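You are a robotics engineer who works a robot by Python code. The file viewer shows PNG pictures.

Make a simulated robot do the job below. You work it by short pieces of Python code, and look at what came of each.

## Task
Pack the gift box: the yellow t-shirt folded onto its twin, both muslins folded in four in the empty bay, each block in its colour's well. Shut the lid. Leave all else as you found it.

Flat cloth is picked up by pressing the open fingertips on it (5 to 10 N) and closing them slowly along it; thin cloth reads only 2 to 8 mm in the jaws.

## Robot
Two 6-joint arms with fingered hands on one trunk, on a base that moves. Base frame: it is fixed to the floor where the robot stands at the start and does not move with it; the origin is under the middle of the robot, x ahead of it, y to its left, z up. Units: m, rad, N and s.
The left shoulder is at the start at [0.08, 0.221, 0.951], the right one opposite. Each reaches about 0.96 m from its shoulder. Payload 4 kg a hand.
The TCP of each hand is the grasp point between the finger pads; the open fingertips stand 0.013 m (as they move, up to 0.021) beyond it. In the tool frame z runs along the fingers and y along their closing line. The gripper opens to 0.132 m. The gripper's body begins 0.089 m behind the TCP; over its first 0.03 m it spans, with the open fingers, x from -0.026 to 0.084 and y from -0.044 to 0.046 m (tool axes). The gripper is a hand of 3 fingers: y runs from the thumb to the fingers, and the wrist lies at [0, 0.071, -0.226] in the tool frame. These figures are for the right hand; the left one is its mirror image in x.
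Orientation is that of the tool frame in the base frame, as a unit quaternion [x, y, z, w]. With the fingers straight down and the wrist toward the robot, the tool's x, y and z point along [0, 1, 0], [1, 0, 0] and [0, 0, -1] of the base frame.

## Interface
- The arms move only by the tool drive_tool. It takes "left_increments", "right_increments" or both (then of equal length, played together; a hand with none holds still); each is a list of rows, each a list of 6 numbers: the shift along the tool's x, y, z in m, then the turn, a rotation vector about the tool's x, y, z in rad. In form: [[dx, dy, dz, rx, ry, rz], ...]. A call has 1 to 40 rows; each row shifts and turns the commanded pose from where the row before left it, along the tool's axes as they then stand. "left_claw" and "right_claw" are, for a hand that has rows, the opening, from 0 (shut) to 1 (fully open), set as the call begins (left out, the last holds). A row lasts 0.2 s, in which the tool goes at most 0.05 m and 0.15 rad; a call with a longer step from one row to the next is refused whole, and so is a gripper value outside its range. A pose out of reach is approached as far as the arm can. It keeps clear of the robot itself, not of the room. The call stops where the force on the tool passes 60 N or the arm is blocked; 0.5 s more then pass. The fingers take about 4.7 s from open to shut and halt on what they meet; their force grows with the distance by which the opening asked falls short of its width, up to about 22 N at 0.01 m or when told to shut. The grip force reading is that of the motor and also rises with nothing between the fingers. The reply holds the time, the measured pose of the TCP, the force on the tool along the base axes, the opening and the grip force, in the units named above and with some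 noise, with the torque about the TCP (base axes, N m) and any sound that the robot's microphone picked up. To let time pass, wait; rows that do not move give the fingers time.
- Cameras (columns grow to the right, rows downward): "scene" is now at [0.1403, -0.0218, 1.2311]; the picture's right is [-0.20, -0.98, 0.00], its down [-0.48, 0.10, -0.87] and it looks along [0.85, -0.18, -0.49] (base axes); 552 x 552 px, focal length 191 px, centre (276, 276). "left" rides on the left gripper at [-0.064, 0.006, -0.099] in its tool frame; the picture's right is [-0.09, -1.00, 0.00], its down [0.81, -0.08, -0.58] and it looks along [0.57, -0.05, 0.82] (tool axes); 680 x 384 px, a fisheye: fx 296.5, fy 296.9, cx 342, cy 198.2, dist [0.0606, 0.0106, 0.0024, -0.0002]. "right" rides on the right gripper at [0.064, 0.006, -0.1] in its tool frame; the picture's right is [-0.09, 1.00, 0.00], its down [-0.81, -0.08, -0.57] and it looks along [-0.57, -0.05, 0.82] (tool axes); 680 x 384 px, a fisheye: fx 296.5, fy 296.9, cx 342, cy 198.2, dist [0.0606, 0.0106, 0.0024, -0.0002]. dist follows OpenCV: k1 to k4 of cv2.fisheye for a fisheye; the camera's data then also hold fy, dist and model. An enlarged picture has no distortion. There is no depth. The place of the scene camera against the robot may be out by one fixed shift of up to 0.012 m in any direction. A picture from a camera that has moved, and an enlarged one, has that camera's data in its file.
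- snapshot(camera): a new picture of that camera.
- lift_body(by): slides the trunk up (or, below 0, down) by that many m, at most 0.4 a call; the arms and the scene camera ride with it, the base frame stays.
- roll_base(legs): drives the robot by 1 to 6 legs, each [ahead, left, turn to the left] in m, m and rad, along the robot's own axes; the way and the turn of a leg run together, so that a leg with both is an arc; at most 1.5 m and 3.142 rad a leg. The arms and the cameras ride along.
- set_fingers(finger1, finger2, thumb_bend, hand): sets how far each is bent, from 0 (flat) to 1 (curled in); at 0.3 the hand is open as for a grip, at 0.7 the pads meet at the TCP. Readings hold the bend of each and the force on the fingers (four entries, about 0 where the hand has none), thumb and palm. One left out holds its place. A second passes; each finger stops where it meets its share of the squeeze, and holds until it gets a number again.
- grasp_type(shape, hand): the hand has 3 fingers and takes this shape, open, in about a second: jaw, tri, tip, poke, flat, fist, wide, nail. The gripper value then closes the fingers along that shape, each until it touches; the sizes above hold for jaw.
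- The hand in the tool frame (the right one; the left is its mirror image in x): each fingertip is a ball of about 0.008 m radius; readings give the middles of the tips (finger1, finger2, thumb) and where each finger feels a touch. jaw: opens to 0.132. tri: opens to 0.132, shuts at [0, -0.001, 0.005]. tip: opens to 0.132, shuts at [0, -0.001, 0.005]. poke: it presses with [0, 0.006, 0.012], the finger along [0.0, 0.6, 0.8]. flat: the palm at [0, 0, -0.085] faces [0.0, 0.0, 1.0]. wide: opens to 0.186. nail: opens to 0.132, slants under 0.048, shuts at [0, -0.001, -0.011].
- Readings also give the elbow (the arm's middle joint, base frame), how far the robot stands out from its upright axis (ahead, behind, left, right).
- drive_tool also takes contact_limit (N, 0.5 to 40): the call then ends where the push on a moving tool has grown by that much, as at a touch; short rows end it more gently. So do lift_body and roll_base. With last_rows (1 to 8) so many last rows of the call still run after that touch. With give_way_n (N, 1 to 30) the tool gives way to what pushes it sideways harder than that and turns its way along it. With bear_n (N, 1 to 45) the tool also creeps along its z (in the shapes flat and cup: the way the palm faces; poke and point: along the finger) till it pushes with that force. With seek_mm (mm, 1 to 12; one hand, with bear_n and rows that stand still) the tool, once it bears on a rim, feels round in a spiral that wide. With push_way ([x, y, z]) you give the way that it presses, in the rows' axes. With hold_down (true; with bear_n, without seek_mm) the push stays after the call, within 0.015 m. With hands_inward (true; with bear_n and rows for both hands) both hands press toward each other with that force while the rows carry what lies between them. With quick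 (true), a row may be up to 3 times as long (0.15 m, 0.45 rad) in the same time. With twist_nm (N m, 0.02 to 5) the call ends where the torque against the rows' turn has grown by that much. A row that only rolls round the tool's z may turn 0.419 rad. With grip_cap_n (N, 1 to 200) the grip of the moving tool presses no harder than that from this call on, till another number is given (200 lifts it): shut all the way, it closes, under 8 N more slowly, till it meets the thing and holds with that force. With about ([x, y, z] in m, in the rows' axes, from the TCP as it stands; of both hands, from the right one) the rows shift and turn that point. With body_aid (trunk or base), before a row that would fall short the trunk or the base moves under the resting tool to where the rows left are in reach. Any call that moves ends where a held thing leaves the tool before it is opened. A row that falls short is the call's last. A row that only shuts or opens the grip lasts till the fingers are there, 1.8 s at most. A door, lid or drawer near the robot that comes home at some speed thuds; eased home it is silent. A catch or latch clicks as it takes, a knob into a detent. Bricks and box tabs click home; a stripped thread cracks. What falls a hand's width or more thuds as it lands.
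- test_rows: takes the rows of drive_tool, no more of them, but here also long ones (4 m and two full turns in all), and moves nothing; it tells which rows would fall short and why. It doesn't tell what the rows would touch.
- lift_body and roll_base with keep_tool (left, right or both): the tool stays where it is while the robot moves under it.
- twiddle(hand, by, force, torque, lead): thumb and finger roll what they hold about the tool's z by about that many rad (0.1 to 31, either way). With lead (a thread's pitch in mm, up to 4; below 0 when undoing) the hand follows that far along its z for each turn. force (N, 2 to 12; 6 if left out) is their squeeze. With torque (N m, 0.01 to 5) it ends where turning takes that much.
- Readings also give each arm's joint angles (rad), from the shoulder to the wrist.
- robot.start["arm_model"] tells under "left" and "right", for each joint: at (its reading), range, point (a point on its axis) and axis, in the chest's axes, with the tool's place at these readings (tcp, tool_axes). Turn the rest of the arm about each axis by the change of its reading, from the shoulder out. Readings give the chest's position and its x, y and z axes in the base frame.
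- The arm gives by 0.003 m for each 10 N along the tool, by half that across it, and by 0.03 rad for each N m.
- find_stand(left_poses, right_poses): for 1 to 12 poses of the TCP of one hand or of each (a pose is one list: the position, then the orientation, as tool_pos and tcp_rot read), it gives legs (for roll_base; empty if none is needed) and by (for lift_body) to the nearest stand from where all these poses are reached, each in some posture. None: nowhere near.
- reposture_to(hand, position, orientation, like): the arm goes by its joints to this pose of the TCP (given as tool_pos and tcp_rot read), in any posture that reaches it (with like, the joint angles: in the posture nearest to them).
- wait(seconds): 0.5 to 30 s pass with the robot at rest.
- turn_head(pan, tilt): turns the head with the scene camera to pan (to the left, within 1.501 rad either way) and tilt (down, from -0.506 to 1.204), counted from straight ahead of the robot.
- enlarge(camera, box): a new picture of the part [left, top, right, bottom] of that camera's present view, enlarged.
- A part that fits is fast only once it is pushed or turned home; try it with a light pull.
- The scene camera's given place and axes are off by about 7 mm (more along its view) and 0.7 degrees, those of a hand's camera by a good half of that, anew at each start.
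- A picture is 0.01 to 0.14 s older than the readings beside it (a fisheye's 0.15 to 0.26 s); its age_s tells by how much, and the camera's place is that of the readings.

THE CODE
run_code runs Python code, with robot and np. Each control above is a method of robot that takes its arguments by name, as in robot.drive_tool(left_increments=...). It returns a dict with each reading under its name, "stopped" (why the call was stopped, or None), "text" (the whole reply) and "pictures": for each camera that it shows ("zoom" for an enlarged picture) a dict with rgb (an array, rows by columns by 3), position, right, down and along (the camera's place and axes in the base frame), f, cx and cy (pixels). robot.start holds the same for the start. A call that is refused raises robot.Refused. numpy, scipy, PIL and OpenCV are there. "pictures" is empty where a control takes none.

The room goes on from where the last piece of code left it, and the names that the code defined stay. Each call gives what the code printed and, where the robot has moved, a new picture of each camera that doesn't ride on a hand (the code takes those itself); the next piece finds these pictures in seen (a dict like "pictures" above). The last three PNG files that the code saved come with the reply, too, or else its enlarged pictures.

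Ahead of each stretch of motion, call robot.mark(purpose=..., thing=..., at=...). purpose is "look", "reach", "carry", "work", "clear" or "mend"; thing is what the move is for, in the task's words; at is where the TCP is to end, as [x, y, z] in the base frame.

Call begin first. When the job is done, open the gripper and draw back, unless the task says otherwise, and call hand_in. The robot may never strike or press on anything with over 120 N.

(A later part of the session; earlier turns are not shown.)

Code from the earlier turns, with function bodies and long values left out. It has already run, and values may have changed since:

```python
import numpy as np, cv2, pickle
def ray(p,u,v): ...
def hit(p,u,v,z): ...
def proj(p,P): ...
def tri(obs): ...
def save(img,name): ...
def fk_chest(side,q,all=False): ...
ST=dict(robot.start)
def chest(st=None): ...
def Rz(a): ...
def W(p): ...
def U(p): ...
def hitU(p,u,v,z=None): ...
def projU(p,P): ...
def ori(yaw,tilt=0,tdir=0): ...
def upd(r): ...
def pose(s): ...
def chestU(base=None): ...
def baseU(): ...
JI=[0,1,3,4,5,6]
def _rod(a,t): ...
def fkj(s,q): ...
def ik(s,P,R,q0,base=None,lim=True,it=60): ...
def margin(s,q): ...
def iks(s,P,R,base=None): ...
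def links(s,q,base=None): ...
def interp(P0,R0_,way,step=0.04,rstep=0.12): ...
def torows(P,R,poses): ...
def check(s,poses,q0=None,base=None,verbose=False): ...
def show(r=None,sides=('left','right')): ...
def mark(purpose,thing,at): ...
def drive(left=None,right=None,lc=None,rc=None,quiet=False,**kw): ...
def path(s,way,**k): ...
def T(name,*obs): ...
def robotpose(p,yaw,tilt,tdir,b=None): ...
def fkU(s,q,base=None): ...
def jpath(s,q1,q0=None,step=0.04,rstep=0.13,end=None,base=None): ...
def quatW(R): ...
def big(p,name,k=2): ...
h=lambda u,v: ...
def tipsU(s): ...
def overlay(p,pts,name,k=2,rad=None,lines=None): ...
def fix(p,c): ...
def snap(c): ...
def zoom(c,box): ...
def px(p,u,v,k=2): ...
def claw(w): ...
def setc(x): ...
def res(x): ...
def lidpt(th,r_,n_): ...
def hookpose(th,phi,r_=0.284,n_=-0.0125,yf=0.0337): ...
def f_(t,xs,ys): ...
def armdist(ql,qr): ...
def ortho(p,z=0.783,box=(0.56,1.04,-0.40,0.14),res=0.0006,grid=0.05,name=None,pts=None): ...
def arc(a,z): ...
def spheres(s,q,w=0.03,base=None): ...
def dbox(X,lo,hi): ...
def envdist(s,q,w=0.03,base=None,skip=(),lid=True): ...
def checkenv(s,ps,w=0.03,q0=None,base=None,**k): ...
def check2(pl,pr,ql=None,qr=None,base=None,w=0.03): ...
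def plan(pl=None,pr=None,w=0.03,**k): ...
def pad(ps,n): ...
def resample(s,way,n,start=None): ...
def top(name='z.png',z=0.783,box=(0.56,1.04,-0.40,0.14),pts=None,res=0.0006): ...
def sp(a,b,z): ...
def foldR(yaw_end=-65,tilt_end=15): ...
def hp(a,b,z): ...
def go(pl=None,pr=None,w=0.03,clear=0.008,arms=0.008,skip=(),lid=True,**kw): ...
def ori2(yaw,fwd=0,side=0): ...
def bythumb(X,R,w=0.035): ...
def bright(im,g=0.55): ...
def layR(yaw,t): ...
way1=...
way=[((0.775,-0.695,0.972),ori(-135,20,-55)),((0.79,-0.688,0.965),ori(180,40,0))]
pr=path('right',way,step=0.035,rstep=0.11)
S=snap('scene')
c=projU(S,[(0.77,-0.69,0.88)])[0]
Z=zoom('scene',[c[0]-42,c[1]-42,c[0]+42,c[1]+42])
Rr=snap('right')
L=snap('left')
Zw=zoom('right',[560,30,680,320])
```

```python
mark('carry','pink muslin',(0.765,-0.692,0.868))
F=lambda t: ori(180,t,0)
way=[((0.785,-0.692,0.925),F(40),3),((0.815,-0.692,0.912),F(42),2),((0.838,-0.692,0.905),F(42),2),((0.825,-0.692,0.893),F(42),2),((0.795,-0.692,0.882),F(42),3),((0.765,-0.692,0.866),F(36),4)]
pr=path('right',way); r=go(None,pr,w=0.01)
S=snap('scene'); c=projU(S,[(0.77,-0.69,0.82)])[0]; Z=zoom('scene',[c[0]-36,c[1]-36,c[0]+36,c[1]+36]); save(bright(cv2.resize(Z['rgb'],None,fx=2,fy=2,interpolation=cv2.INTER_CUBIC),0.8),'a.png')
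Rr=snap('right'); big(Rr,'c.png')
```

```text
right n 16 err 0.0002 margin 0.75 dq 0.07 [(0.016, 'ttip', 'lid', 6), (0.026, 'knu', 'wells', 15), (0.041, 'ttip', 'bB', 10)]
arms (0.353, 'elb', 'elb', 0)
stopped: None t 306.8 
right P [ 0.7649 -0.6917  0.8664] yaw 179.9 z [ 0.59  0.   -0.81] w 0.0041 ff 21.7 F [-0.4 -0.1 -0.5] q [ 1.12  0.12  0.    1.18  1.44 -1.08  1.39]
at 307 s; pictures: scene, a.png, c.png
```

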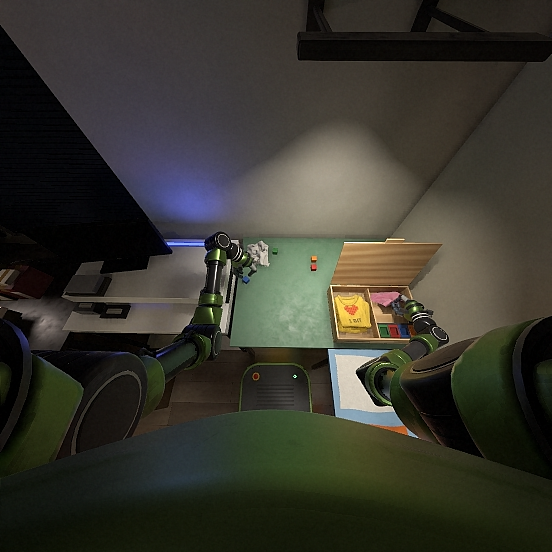

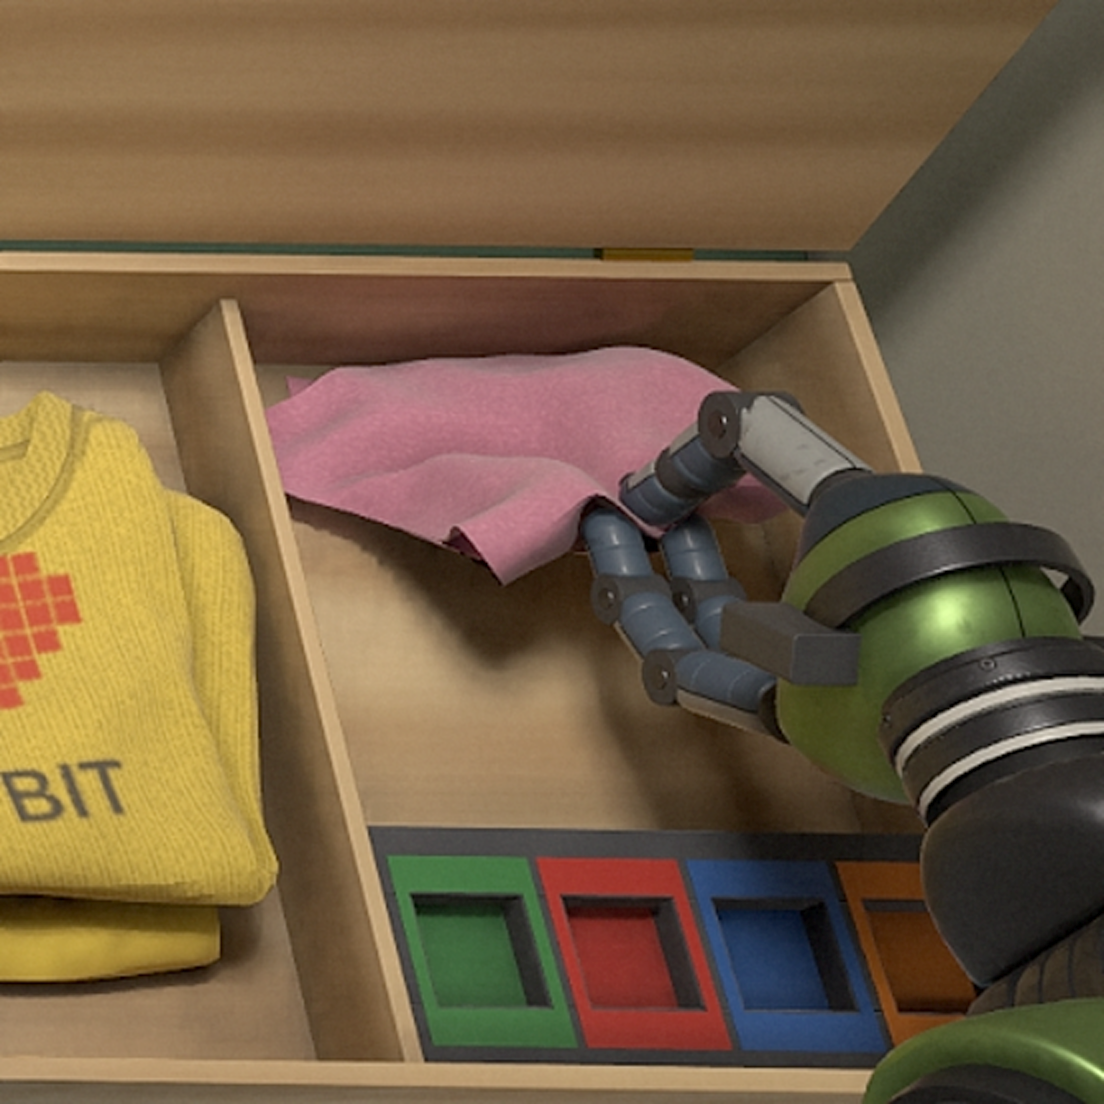

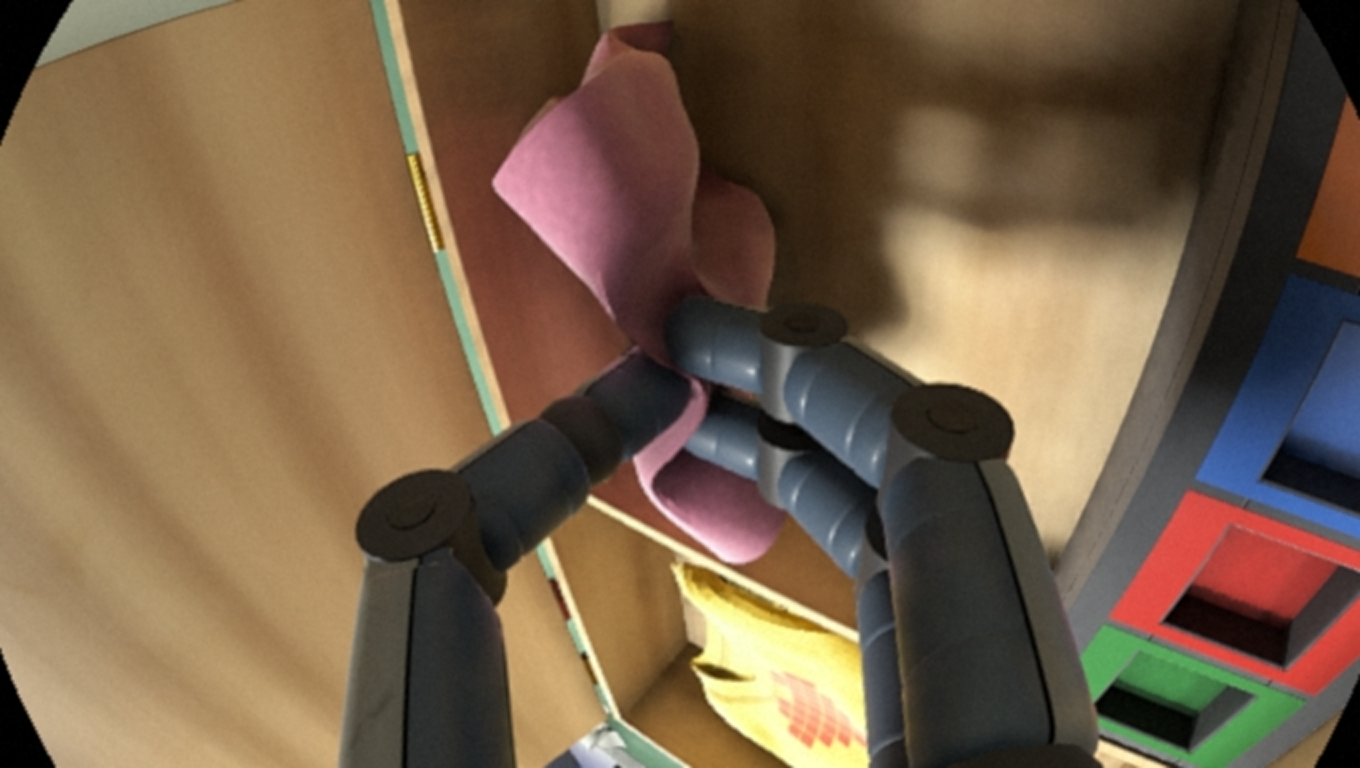

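```python
mark('carry','pink muslin',(0.72,-0.70,0.832))
way=[((0.738,-0.698,0.86),F(27),3),((0.722,-0.70,0.847),F(16),3),((0.718,-0.70,0.834),F(6),3)]
pr=path('right',way); r=go(None,pr,w=0.01,clear=0.006)
def baylook(n1='a.png',n2='c.png'):
    global S,Z,Rr
    S=snap('scene'); c=projU(S,[(0.77,-0.69,0.81)])[0]; Z=zoom('scene',[c[0]-34,c[1]-34,c[0]+34,c[1]+34]); save(bright(cv2.resize(Z['rgb'],None,fx=2,fy=2,interpolation=cv2.INTER_CUBIC),0.8),n1)
    Rr=snap('right'); big(Rr,n2)
baylook()
```

```text
right n 9 err 0.0 margin 0.74 dq 0.08 [(-0.006, 'mid', 'wells', 8)]
arms (0.365, 'elb', 'elb', 2)
Traceback (most recent call last):
  File "code132", line 3, in <module>
    pr=path('right',way); r=go(None,pr,w=0.01,clear=0.006)
                            ~~^^^^^^^^^^^^^^^^^^^^^^^^^^^^
RuntimeError: not moved: reach or clearance
at 307 s; pictures: none, as the robot has not moved
```

```python
def baylook(n1='a.png',n2='c.png'):
    global S,Z,Rr
    S=snap('scene'); c=projU(S,[(0.77,-0.69,0.81)])[0]; Z=zoom('scene',[c[0]-34,c[1]-34,c[0]+34,c[1]+34]); save(bright(cv2.resize(Z['rgb'],None,fx=2,fy=2,interpolation=cv2.INTER_CUBIC),0.8),n1)
    Rr=snap('right'); big(Rr,n2)
mark('carry','pink muslin',(0.733,-0.70,0.843))
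way=[((0.742,-0.698,0.86),F(27),3),((0.733,-0.70,0.843),F(14),4)]
pr=path('right',way); r=go(None,pr,w=0.01,clear=0.005)
baylook()
```

```text
right n 7 err 0.0 margin 0.75 dq 0.08 [(0.008, 'mid', 'wells', 6)]
arms (0.366, 'elb', 'elb', 1)
stopped: None t 308.5 
right P [ 0.7337 -0.7006  0.843 ] yaw -179.8 z [ 0.24  0.   -0.97] w 0.0041 ff 21.5 F [-0.2 -0.4  0.1] q [ 1.06  0.15  0.    1.26  0.94 -1.06  1.75]
at 309 s; pictures: scene, a.png, c.png
```

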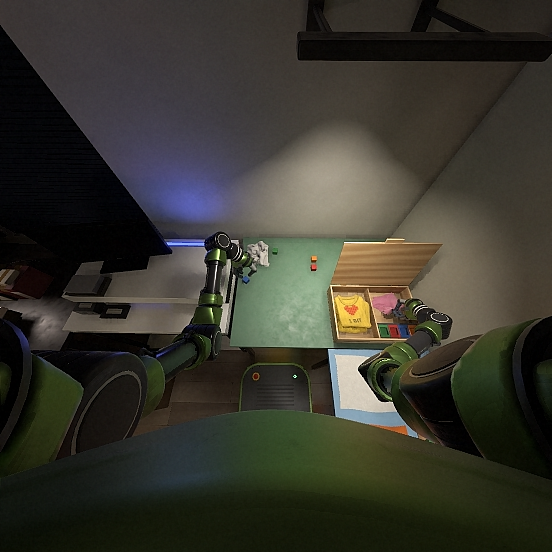

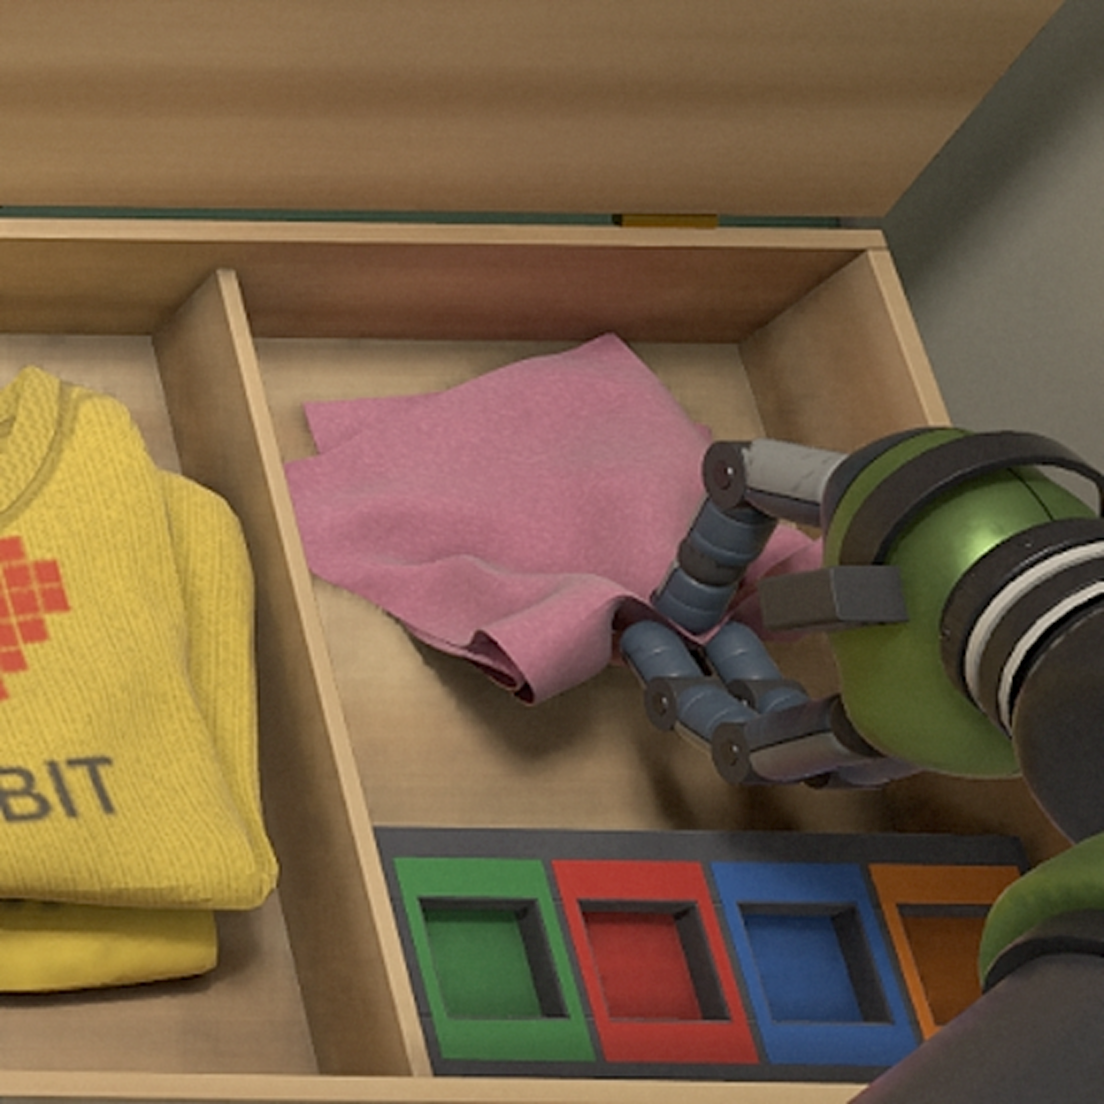

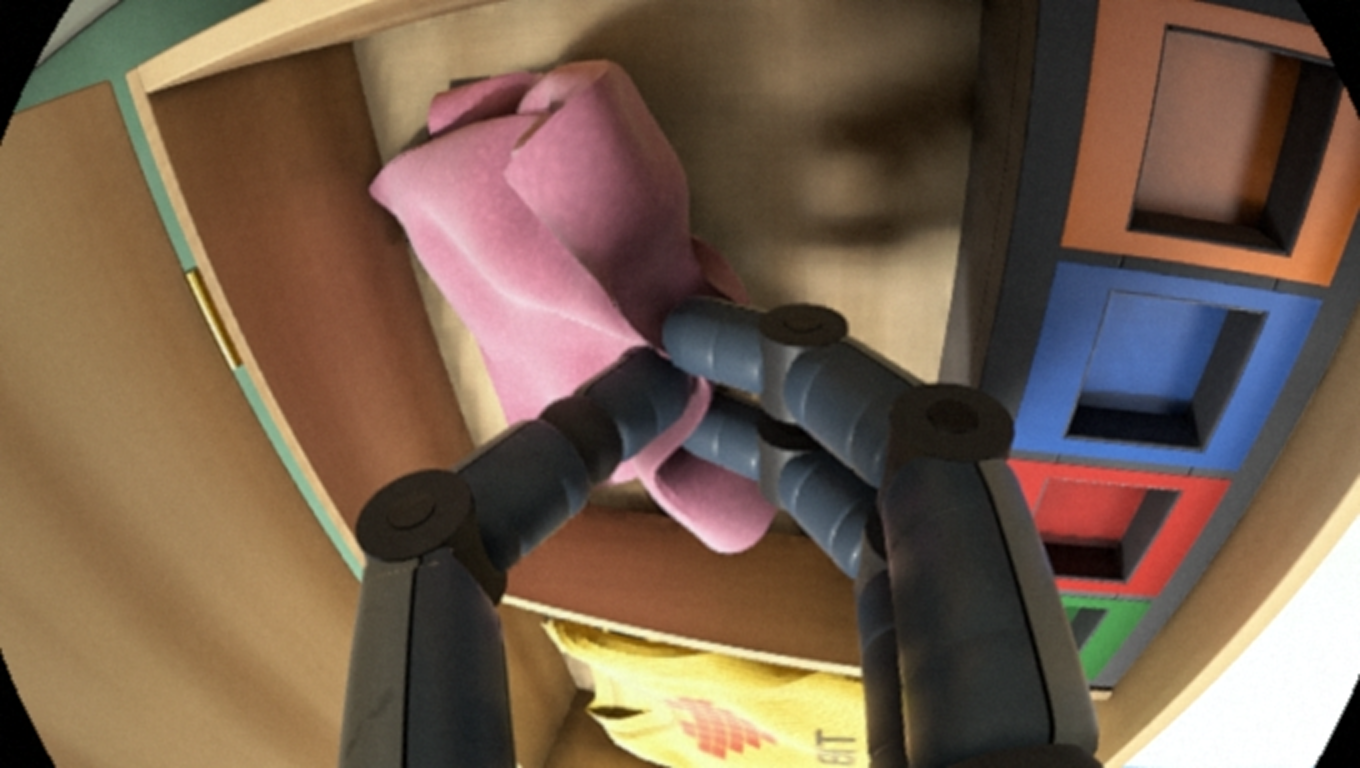

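```python
Zr=zoom('right',[180,20,420,260]); save(bright(Zr['rgb'],0.6),'b.png')
ortho(Z,0.788,(0.66,0.88,-0.80,-0.57),res=0.0003,grid=0.02,name='a.png')
ortho(Rr,0.788,(0.66,0.88,-0.80,-0.57),res=0.0003,grid=0.02,name='c.png')
```

```text
at 309 s; pictures: b.png, a.png, c.png
```

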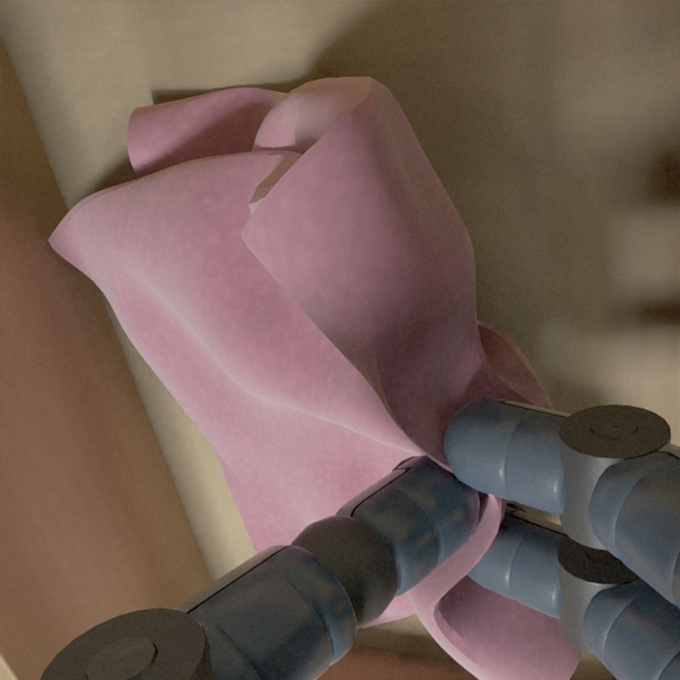

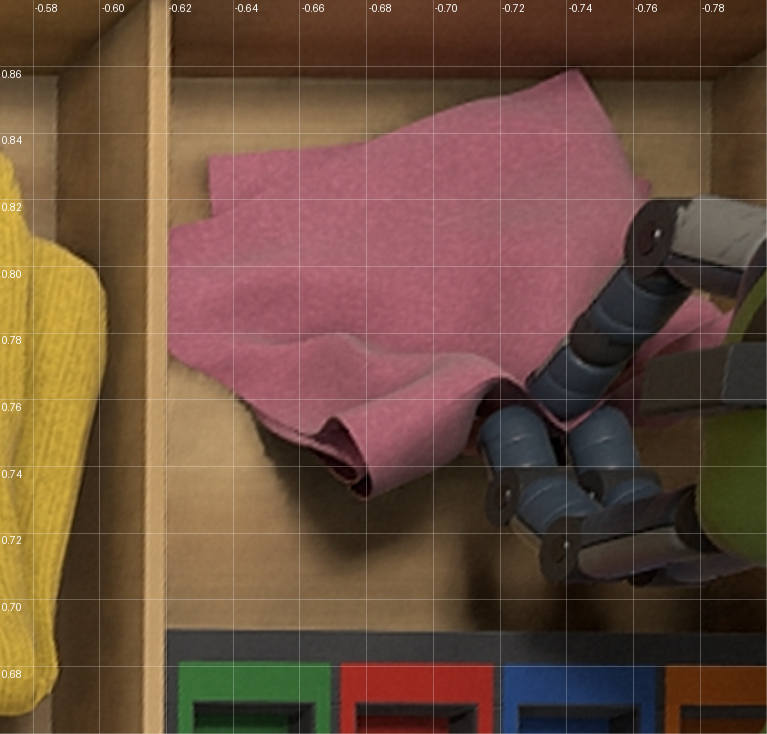

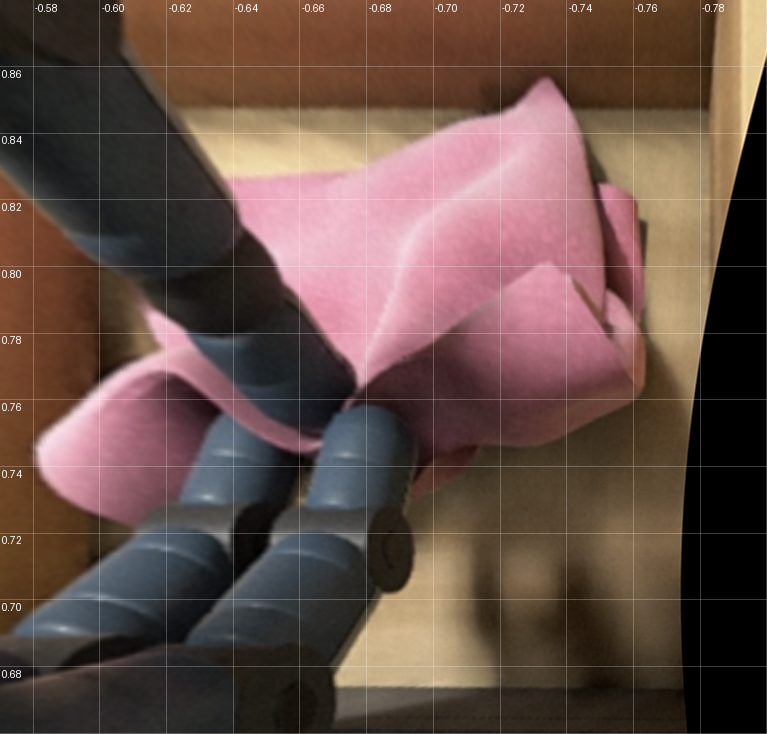

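```python
mark('carry','pink muslin',(0.724,-0.688,0.85))
pr=path('right',[((0.724,-0.688,0.85),F(14),3)]); r=go(None,pr,w=0.006,clear=0.004)
mark('clear','pink muslin',(0.72,-0.70,0.92))
pr=path('right',[((0.724,-0.688,0.853),F(14),2),((0.722,-0.688,0.86),F(14),2),((0.715,-0.69,0.88),F(14),2),((0.71,-0.70,0.92),F(12),2)])
r=go(None,pr,w=0.02,clear=0.002,rc=claw(0.02))
baylook()
ortho(Z,0.79,(0.66,0.88,-0.80,-0.57),res=0.0003,grid=0.02,name='b.png')
```

```text
right n 3 err 0.0 margin 0.81 dq 0.03 [(0.007, 'mid', 'wells', 2)]
arms (0.359, 'elb', 'elb', 2)
stopped: None t 309.6 
right P [ 0.7236 -0.6879  0.85  ] yaw 179.8 z [ 0.23 -0.   -0.97] w 0.0041 ff 21.9 F [ 0.3 -0.9 -0.6] q [ 1.06  0.1   0.    1.35  0.91 -1.08  1.8 ]
right n 8 err 0.0 margin 0.76 dq 0.06 [(0.005, 'mid', 'wells', 0)]
arms (0.353, 'elb', 'elb', 5)
stopped: None t 312.3 
right P [ 0.7099 -0.6995  0.9196] yaw -179.8 z [ 0.21  0.   -0.98] w 0.0188 ff 0.0 F [-0.2 -0.2 -0.9] q [ 1.09  0.09  0.    1.57  0.83 -1.26  1.95]
at 312 s; pictures: scene, a.png, c.png, b.png
```

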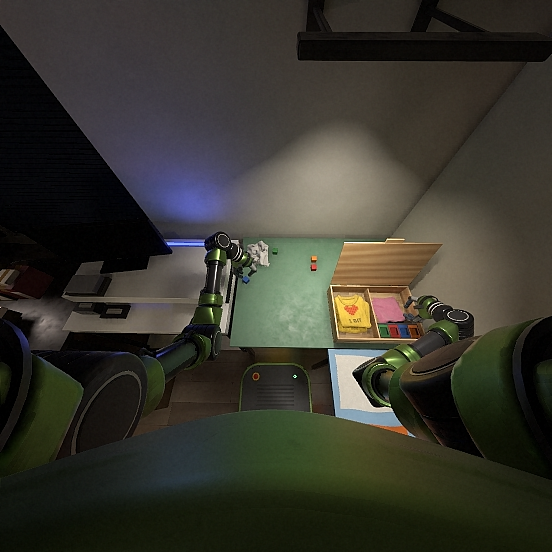

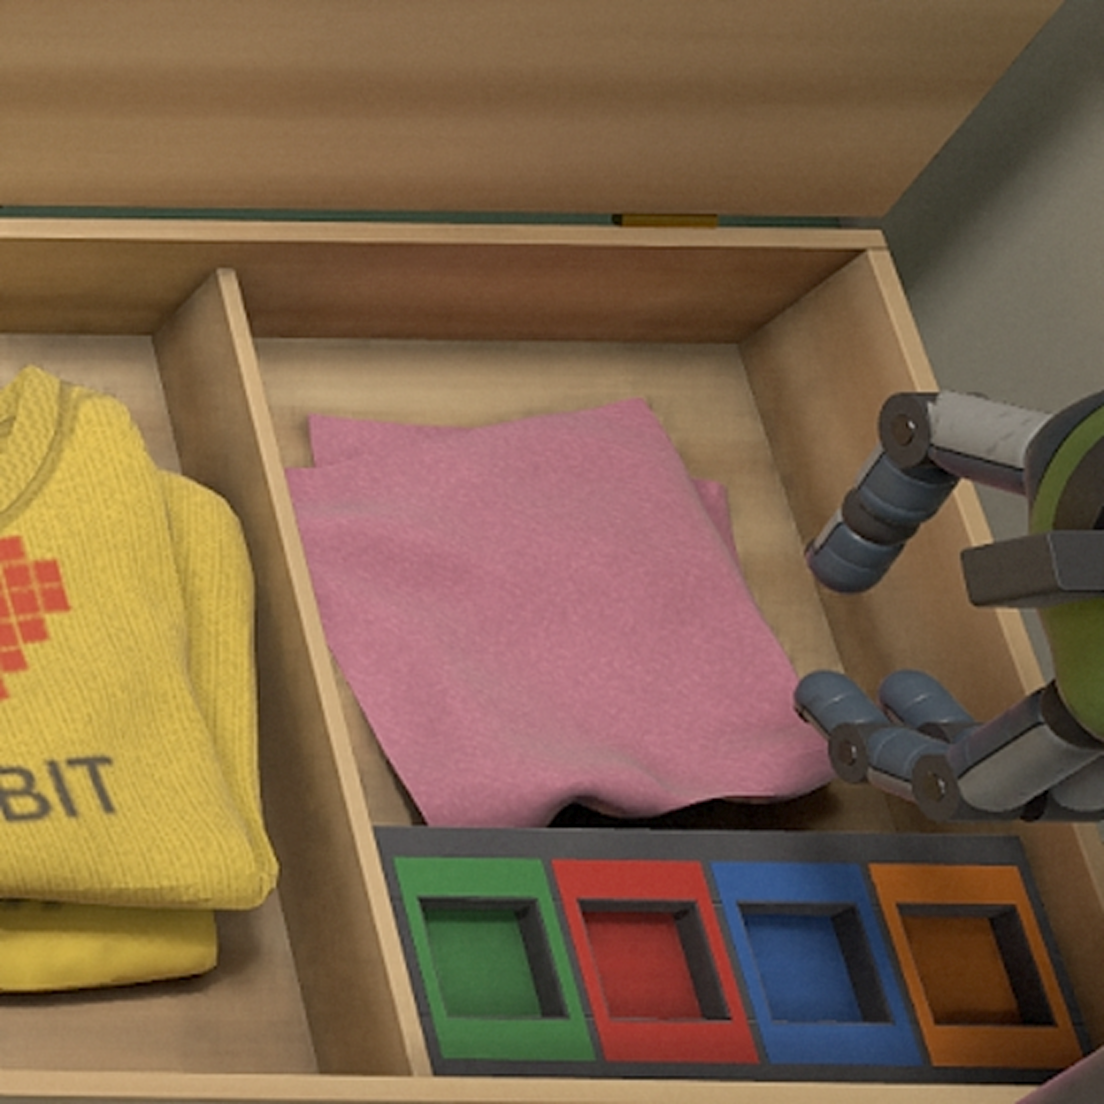

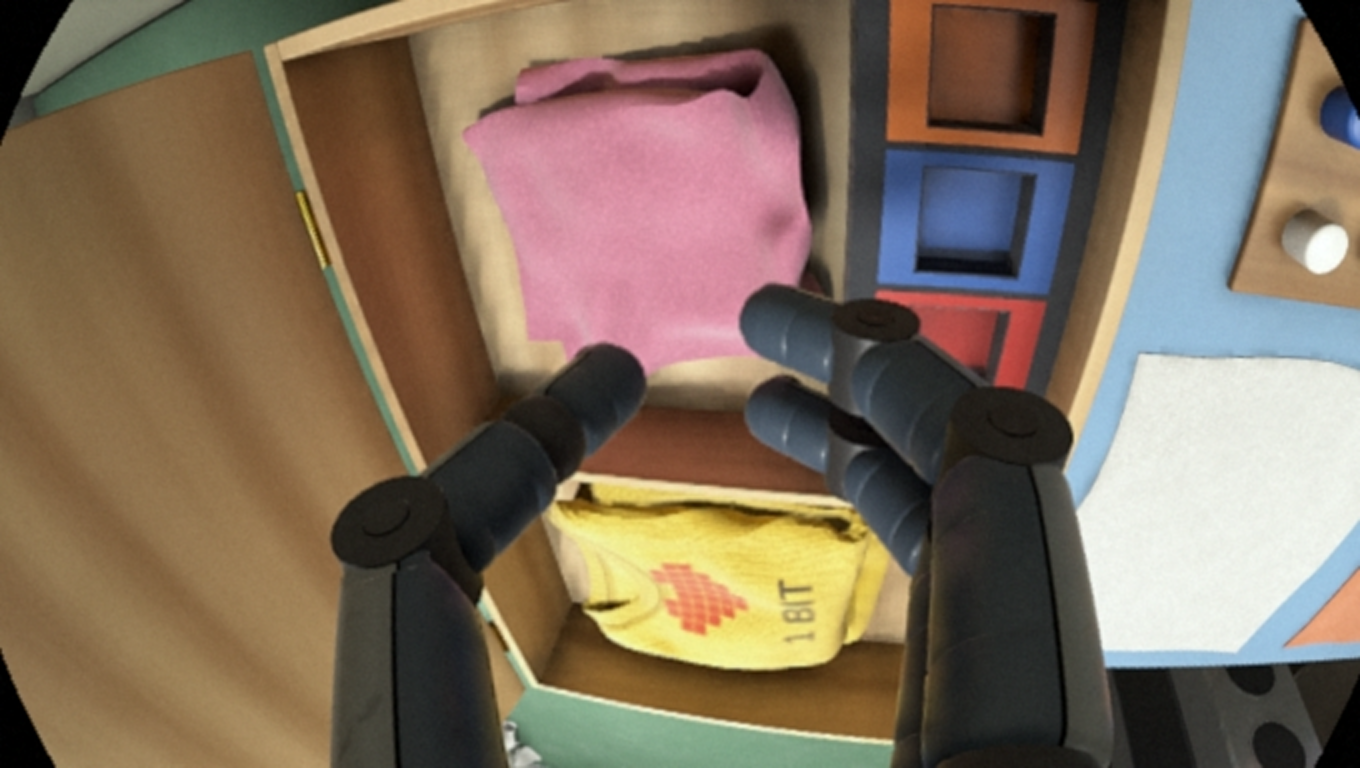

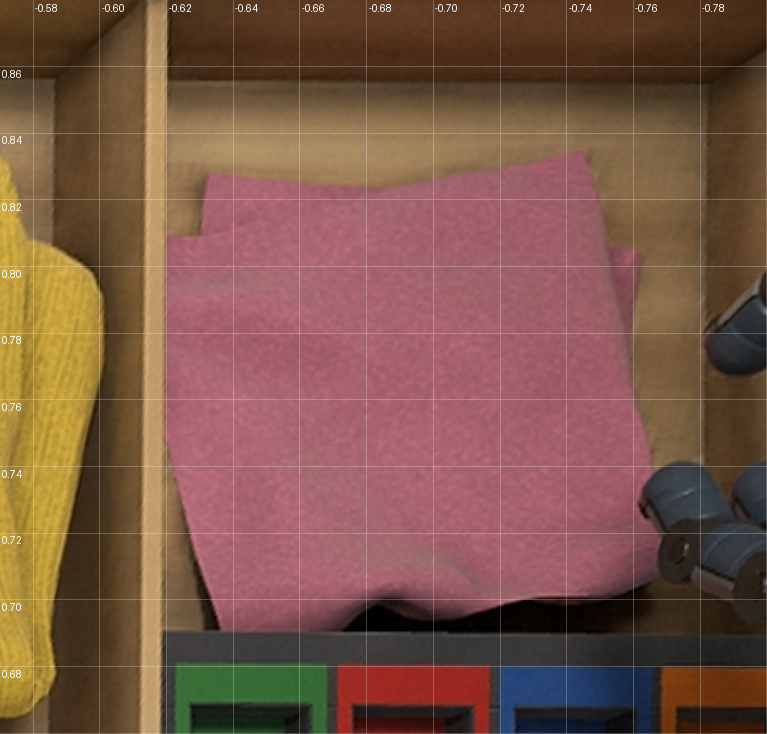

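```python
Zr=zoom('right',[215,10,435,230]); save(bright(Zr['rgb'],0.7),'b.png')
Zq=zoom('right',[220,10,340,130]); save(bright(Zq['rgb'],0.7),'c.png')
ortho(Rr,0.839,(0.59,0.70,-0.80,-0.58),res=0.0002,grid=0.01,name='a.png')
WELLS_R=[Rr]
T('top R corner',px(Z,641,398),px(Rr,463,132))
T('bottom R corner',px(Z,727,483),px(Rr,518,72))
T('L corner',px(Z,309,414),px(Rr,528,341))
```

```text
top R corner [ 0.8302 -0.7379  0.7992] [0.0006 0.0006]
bottom R corner [ 0.801  -0.7584  0.7972] [0.0008 0.0008]
L corner [ 0.8273 -0.6317  0.7914] [0.0003 0.0003]
at 312 s; pictures: b.png, c.png, a.png
```

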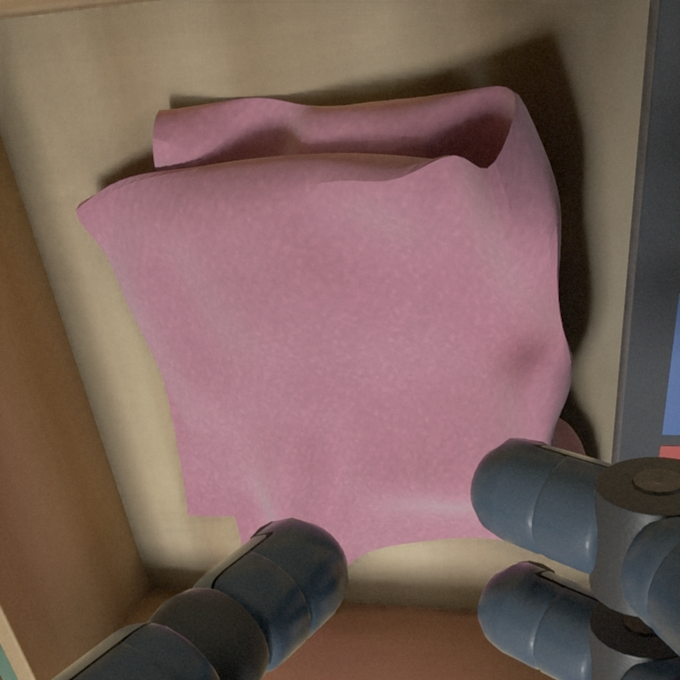

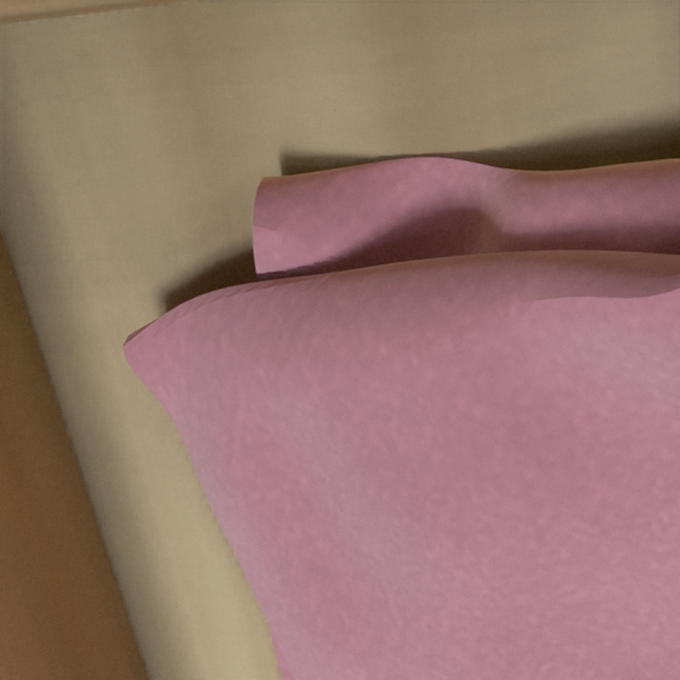

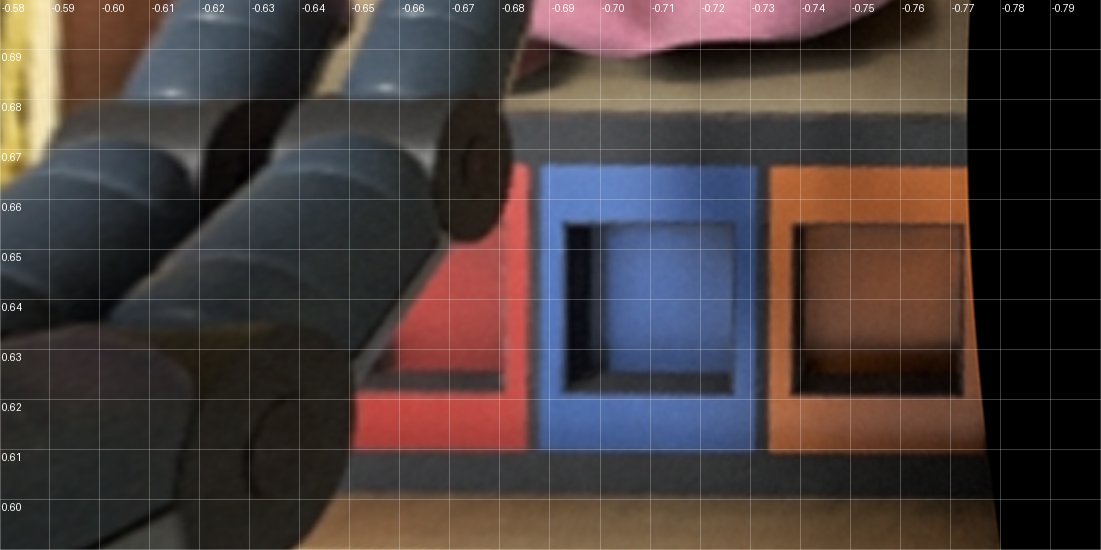

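```python
S=snap('scene'); c=projU(S,[(1.12,0.0,0.80)])[0]; print(c); Zg=zoom('scene',[c[0]-22,c[1]-22,c[0]+22,c[1]+22]); save(bright(cv2.resize(Zg['rgb'],None,fx=2,fy=2,interpolation=cv2.INTER_CUBIC),0.8),'a.png')
ortho(Zg,0.785,(0.98,1.26,-0.13,0.13),res=0.0003,grid=0.02,name='b.png')
print(pose('left')[0],baseU())
```

```text
[257.922  251.6296]
[0.8702 0.0337 0.9599] (np.float64(0.31718682689624145), np.float64(-0.11158192883927814), np.float64(0.43001095500736375), np.float64(1.5024))
at 312 s; pictures: a.png, b.png
```

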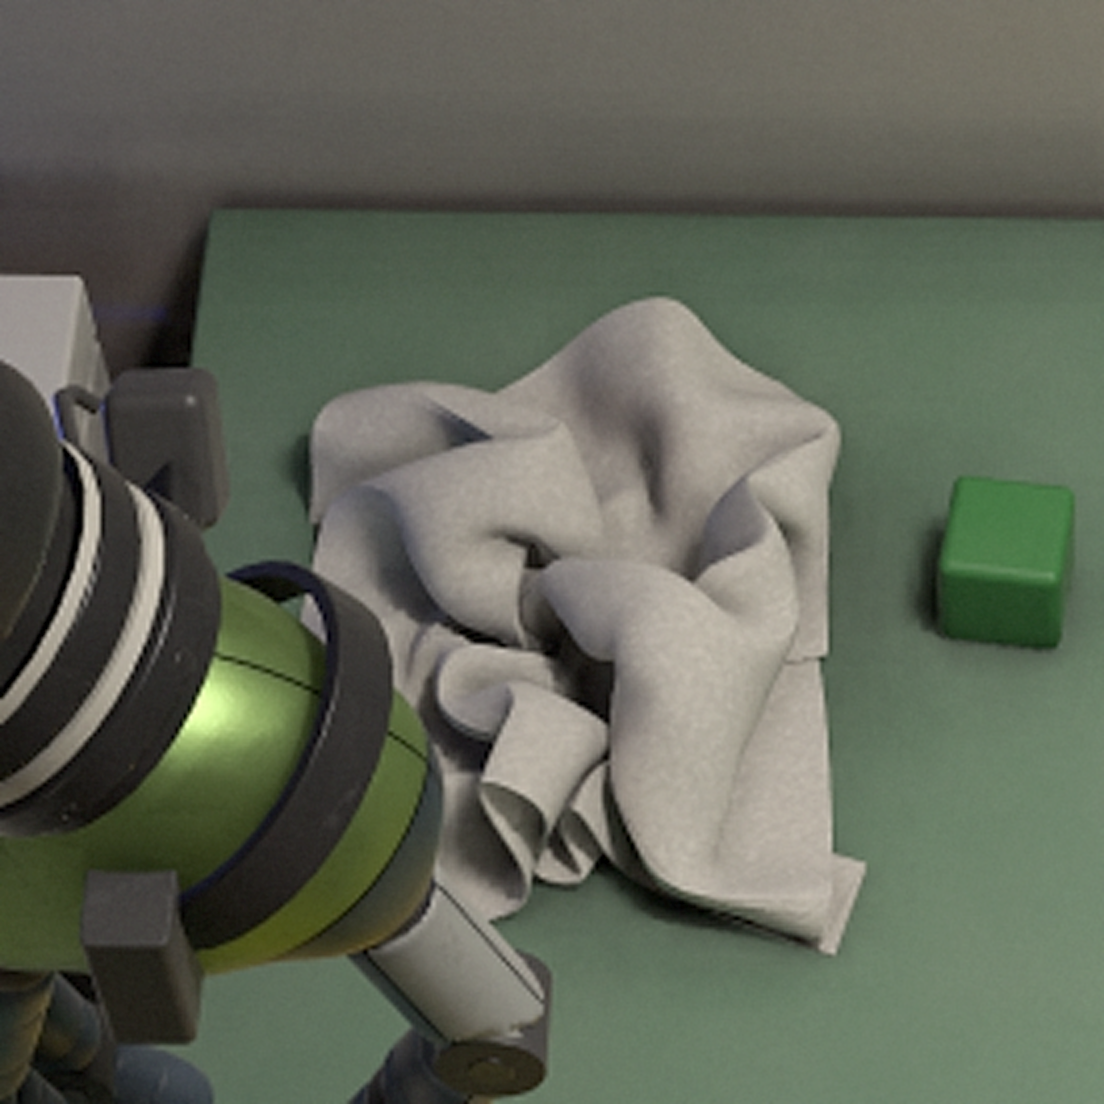

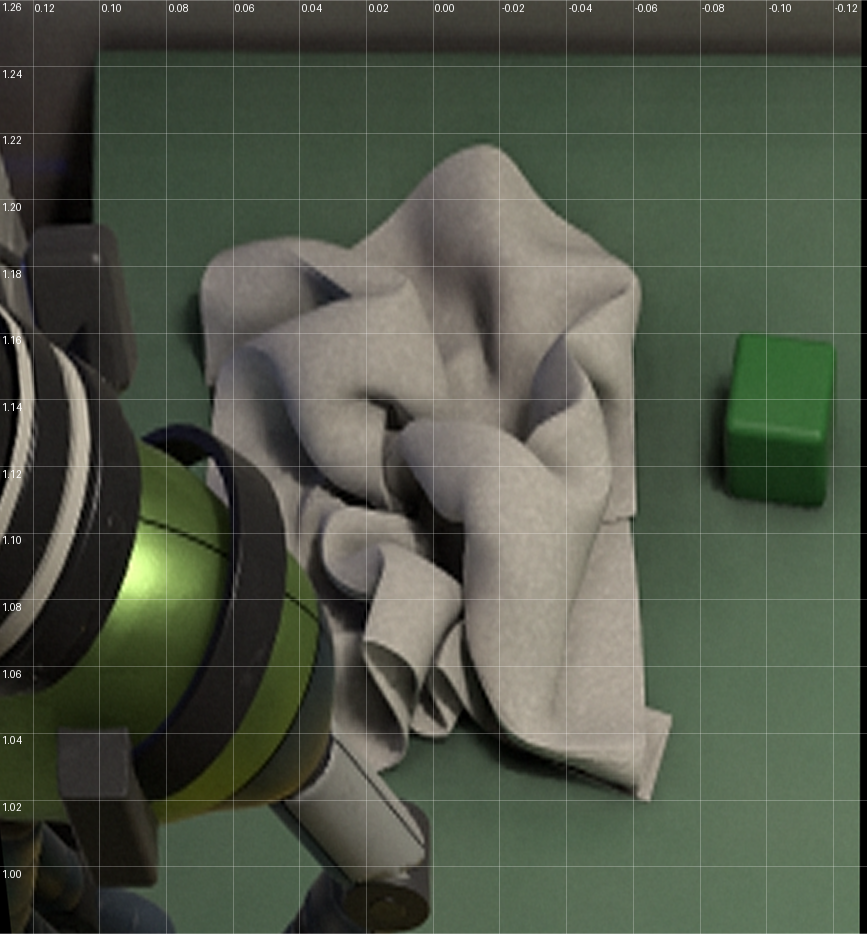

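```python
b0=baseU()
ql=np.array(ST['left_joint angles']); qr=np.array([-0.28,0.32,0,0.95,0.74,-1.11,1.64])
for cz in (1.33,1.37,1.41,1.45):
    b=(b0[0],b0[1],b0[2],cz); print('chest',cz)
    for s,P,yaw,q0 in(('left',(1.035,0.04,0.794),90,ql),('left',(1.04,0.045,0.794),130,ql),('left',(1.04,0.045,0.794),165,ql),('left',(1.0,0.04,0.90),90,ql),('left',(0.9,0.0,1.05),100,ql),('right',(1.035,-0.05,0.794),-100,qr),('right',(1.035,-0.05,0.794),-150,qr),('right',(0.9,-0.2,0.794),-100,qr)):
        q,e=ik(s,np.array(P),ori(yaw,0,0),q0,b); print('  ',s,P,yaw,'e%.3f m%.2f'%(e,margin(s,q)),q.round(2)[JI],envdist(s,q,0.03,b))
```

```text
chest 1.33
   left (1.035, 0.04, 0.794) 90 e0.000 m0.46 [-0.01  0.88  0.5   0.71 -1.43  1.45] (0.015, 'tmid', 'table')
   left (1.04, 0.045, 0.794) 130 e0.000 m0.84 [-0.03  0.66  0.91  0.56 -1.13  2.16] (0.015, 'cam', 'shelf')
   left (1.04, 0.045, 0.794) 165 e0.000 m0.08 [-0.09  0.58  1.05  0.14 -0.94  2.92] (-0.004, 'cam', 'shelf')
   left (1.0, 0.04, 0.9) 90 e0.000 m0.22 [-0.01  0.69  1.16  0.72 -1.79  1.76] (0.022, 'knu', 'shelf')
   left (0.9, 0.0, 1.05) 100 e0.020 m0.00 [-0.09  0.6   1.82  0.78 -2.01  2.34] (0.111, 'fore', 'shelf')
   right (1.035, -0.05, 0.794) -100 e0.011 m0.45 [-0.32  0.89  0.49  0.67 -1.1   1.85] (0.02, 'tmid', 'table')
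   right (1.035, -0.05, 0.794) -150 e0.000 m0.03 [-0.4   0.78  0.69  0.11 -0.78  2.97] (0.015, 'mid', 'table')
   right (0.9, -0.2, 0.794) -100 e0.000 m0.46 [-0.12  0.31  1.46  0.66 -1.54  1.93] (0.015, 'tmid', 'table')
chest 1.37
   left (1.035, 0.04, 0.794) 90 e0.014 m0.00 [-0.01  1.05  0.03  0.75 -1.2   1.25] (0.018, 'knu', 'desk')
   left (1.04, 0.045, 0.794) 130 e0.000 m0.70 [-0.03  0.69  0.73  0.61 -1.01  2.07] (0.015, 'cam', 'shelf')
   left (1.04, 0.045, 0.794) 165 e0.000 m0.11 [-0.09  0.6   0.9   0.16 -0.82  2.89] (-0.004, 'cam', 'shelf')
   left (1.0, 0.04, 0.9) 90 e0.000 m0.30 [-0.01  0.67  1.07  0.71 -1.71  1.69] (0.022, 'knu', 'shelf')
   left (0.9, 0.0, 1.05) 100 e0.000 m0.01 [-0.09  0.53  1.8   0.75 -1.99  2.27] (0.134, 'fore', 'shelf')
   right (1.035, -0.05, 0.794) -100 e0.032 m0.40 [-0.32  0.87  0.43  0.67 -1.03  1.82] (0.026, 'tmid', 'table')
   right (1.035, -0.05, 0.794) -150 e0.000 m0.08 [-0.4   0.9   0.34  0.15 -0.55  2.92] (0.015, 'mid', 'table')
   right (0.9, -0.2, 0.794) -100 e0.000 m0.55 [-0.12  0.31  1.35  0.67 -1.45  1.86] (0.015, 'tmid', 'table')
chest 1.41
   left (1.035, 0.04, 0.794) 90 e0.035 m0.00 [-0.01  1.    0.03  0.75 -1.16  1.23] (0.017, 'knu', 'shelf')
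   left (1.04, 0.045, 0.794) 130 e0.000 m0.37 [-0.03  0.8   0.4   0.71 -0.84  1.9 ] (0.015, 'cam', 'shelf')
   left (1.04, 0.045, 0.794) 165 e0.000 m0.15 [-0.09  0.64  0.69  0.19 -0.66  2.85] (-0.004, 'cam', 'shelf')
   left (1.0, 0.04, 0.9) 90 e0.000 m0.39 [-0.01  0.67  0.96  0.7  -1.62  1.61] (0.022, 'knu', 'shelf')
   left (0.9, 0.0, 1.05) 100 e0.000 m0.08 [-0.09  0.47  1.76  0.72 -1.92  2.2 ] (0.144, 'tip', 'shelf')
   right (1.035, -0.05, 0.794) -100 e0.057 m0.13 [-0.32  0.95  0.16  0.75 -0.87  1.67] (0.034, 'tmid', 'table')
   right (1.035, -0.05, 0.794) -150 e0.024 m0.00 [-0.4   0.99  0.03  0.18 -0.34  2.88] (0.026, 'mid', 'table')
   right (0.9, -0.2, 0.794) -100 e0.000 m0.65 [-0.12  0.32  1.22  0.68 -1.36  1.79] (0.015, 'mid', 'table')
chest 1.45
   left (1.035, 0.04, 0.794) 90 e0.057 m0.00 [-0.01  0.96  0.03  0.74 -1.11  1.2 ] (0.013, 'knu', 'shelf')
   left (1.04, 0.045, 0.794) 130 e0.027 m0.00 [-0.03  0.93  0.03  0.84 -0.65  1.7 ] (0.009, 'cam', 'shelf')
   left (1.04, 0.045, 0.794) 165 e0.002 m0.18 [-0.09  0.83  0.21  0.33 -0.37  2.69] (-0.004, 'cam', 'shelf')
   left (1.0, 0.04, 0.9) 90 e0.000 m0.49 [-0.01  0.69  0.81  0.7  -1.52  1.53] (0.022, 'knu', 'shelf')
   left (0.9, 0.0, 1.05) 100 e0.000 m0.16 [-0.09  0.42  1.72  0.7  -1.85  2.13] (0.144, 'tip', 'shelf')
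   right (1.035, -0.05, 0.794) -100 e0.079 m0.12 [-0.32  0.91  0.15  0.75 -0.82  1.66] (0.045, 'tmid', 'table')
   right (1.035, -0.05, 0.794) -150 e0.045 m0.03 [-0.4   0.76  0.43  0.09 -0.5   2.98] (0.039, 'mid', 'table')
   right (0.9, -0.2, 0.794) -100 e0.000 m0.75 [-0.12  0.35  1.06  0.7  -1.26  1.7 ] (0.015, 'mid', 'table')
at 312 s; pictures: none, as the robot has not moved
```

```python
mark('reach','grey muslin',(1.01,0.035,0.875))
pl=resample('left',[((0.93,0.035,0.99),ori(105)),((1.01,0.035,0.99),ori(120))],14)
pr=resample('right',[((0.73,-0.55,0.97),ori(-165,8,0)),((0.77,-0.30,1.0),ori(-130))],14)
r=go(pl,pr,w=0.02)
b=list(baseU()); b[3]-=0.115
print([envdist(s,np.array(ST[s+'_joint angles']),0.02,tuple(b)) for s in('left','right')])
r=upd(robot.lift_body(by=-0.115)); show(r)
L=snap('left'); big(L,'b.png')
ortho(L,0.783,(0.98,1.12,-0.09,0.10),res=0.0002,grid=0.02,name='a.png')
```

```text
left n 14 err 0.0002 margin 0.3 dq 0.05 [(0.062, 'mid', 'shelf', 0)]
right n 14 err 0.0 margin 0.47 dq 0.09 [(0.072, 'tip', 'wells', 0), (0.089, 'cam', 'lid', 13), (0.089, 'tip', 'div', 2)]
arms (0.306, 'elb', 'elb', 5)
stopped: None t 316.5 
left P [1.0097 0.0357 0.9898] yaw 119.8 z [ 0. -0. -1.] w 0.0202 ff 0.0 F [0.3 0.5 0.9] q [-0.03  0.57  0.    1.14  0.6  -1.34  2.08]
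right P [ 0.7713 -0.2996  0.998 ] yaw -130.2 z [-0.  0. -1.] w 0.0188 ff 0.1 F [-0.2 -0.5 -0.2] q [ 0.08 -0.1   0.    2.08  0.55 -1.52  2.3 ]
[(0.03, 'knu', 'shelf'), (0.056, 'mid', 'bL')]
stopped: None t 318.6 
left P [1.0095 0.0359 0.8755] yaw 119.8 z [ 0. -0. -1.] w 0.0202 ff 0.2 F [0.4 0.8 0.1] q [-0.03  0.57  0.    1.13  0.6  -1.34  2.08]
right P [ 0.7711 -0.3     0.8841] yaw -130.2 z [-0.  0. -1.] w 0.0188 ff 0.0 F [-0.5 -0.6  0.3] q [ 0.08 -0.1   0.    2.08  0.55 -1.52  2.3 ]
at 319 s; pictures: scene, b.png, a.png
```

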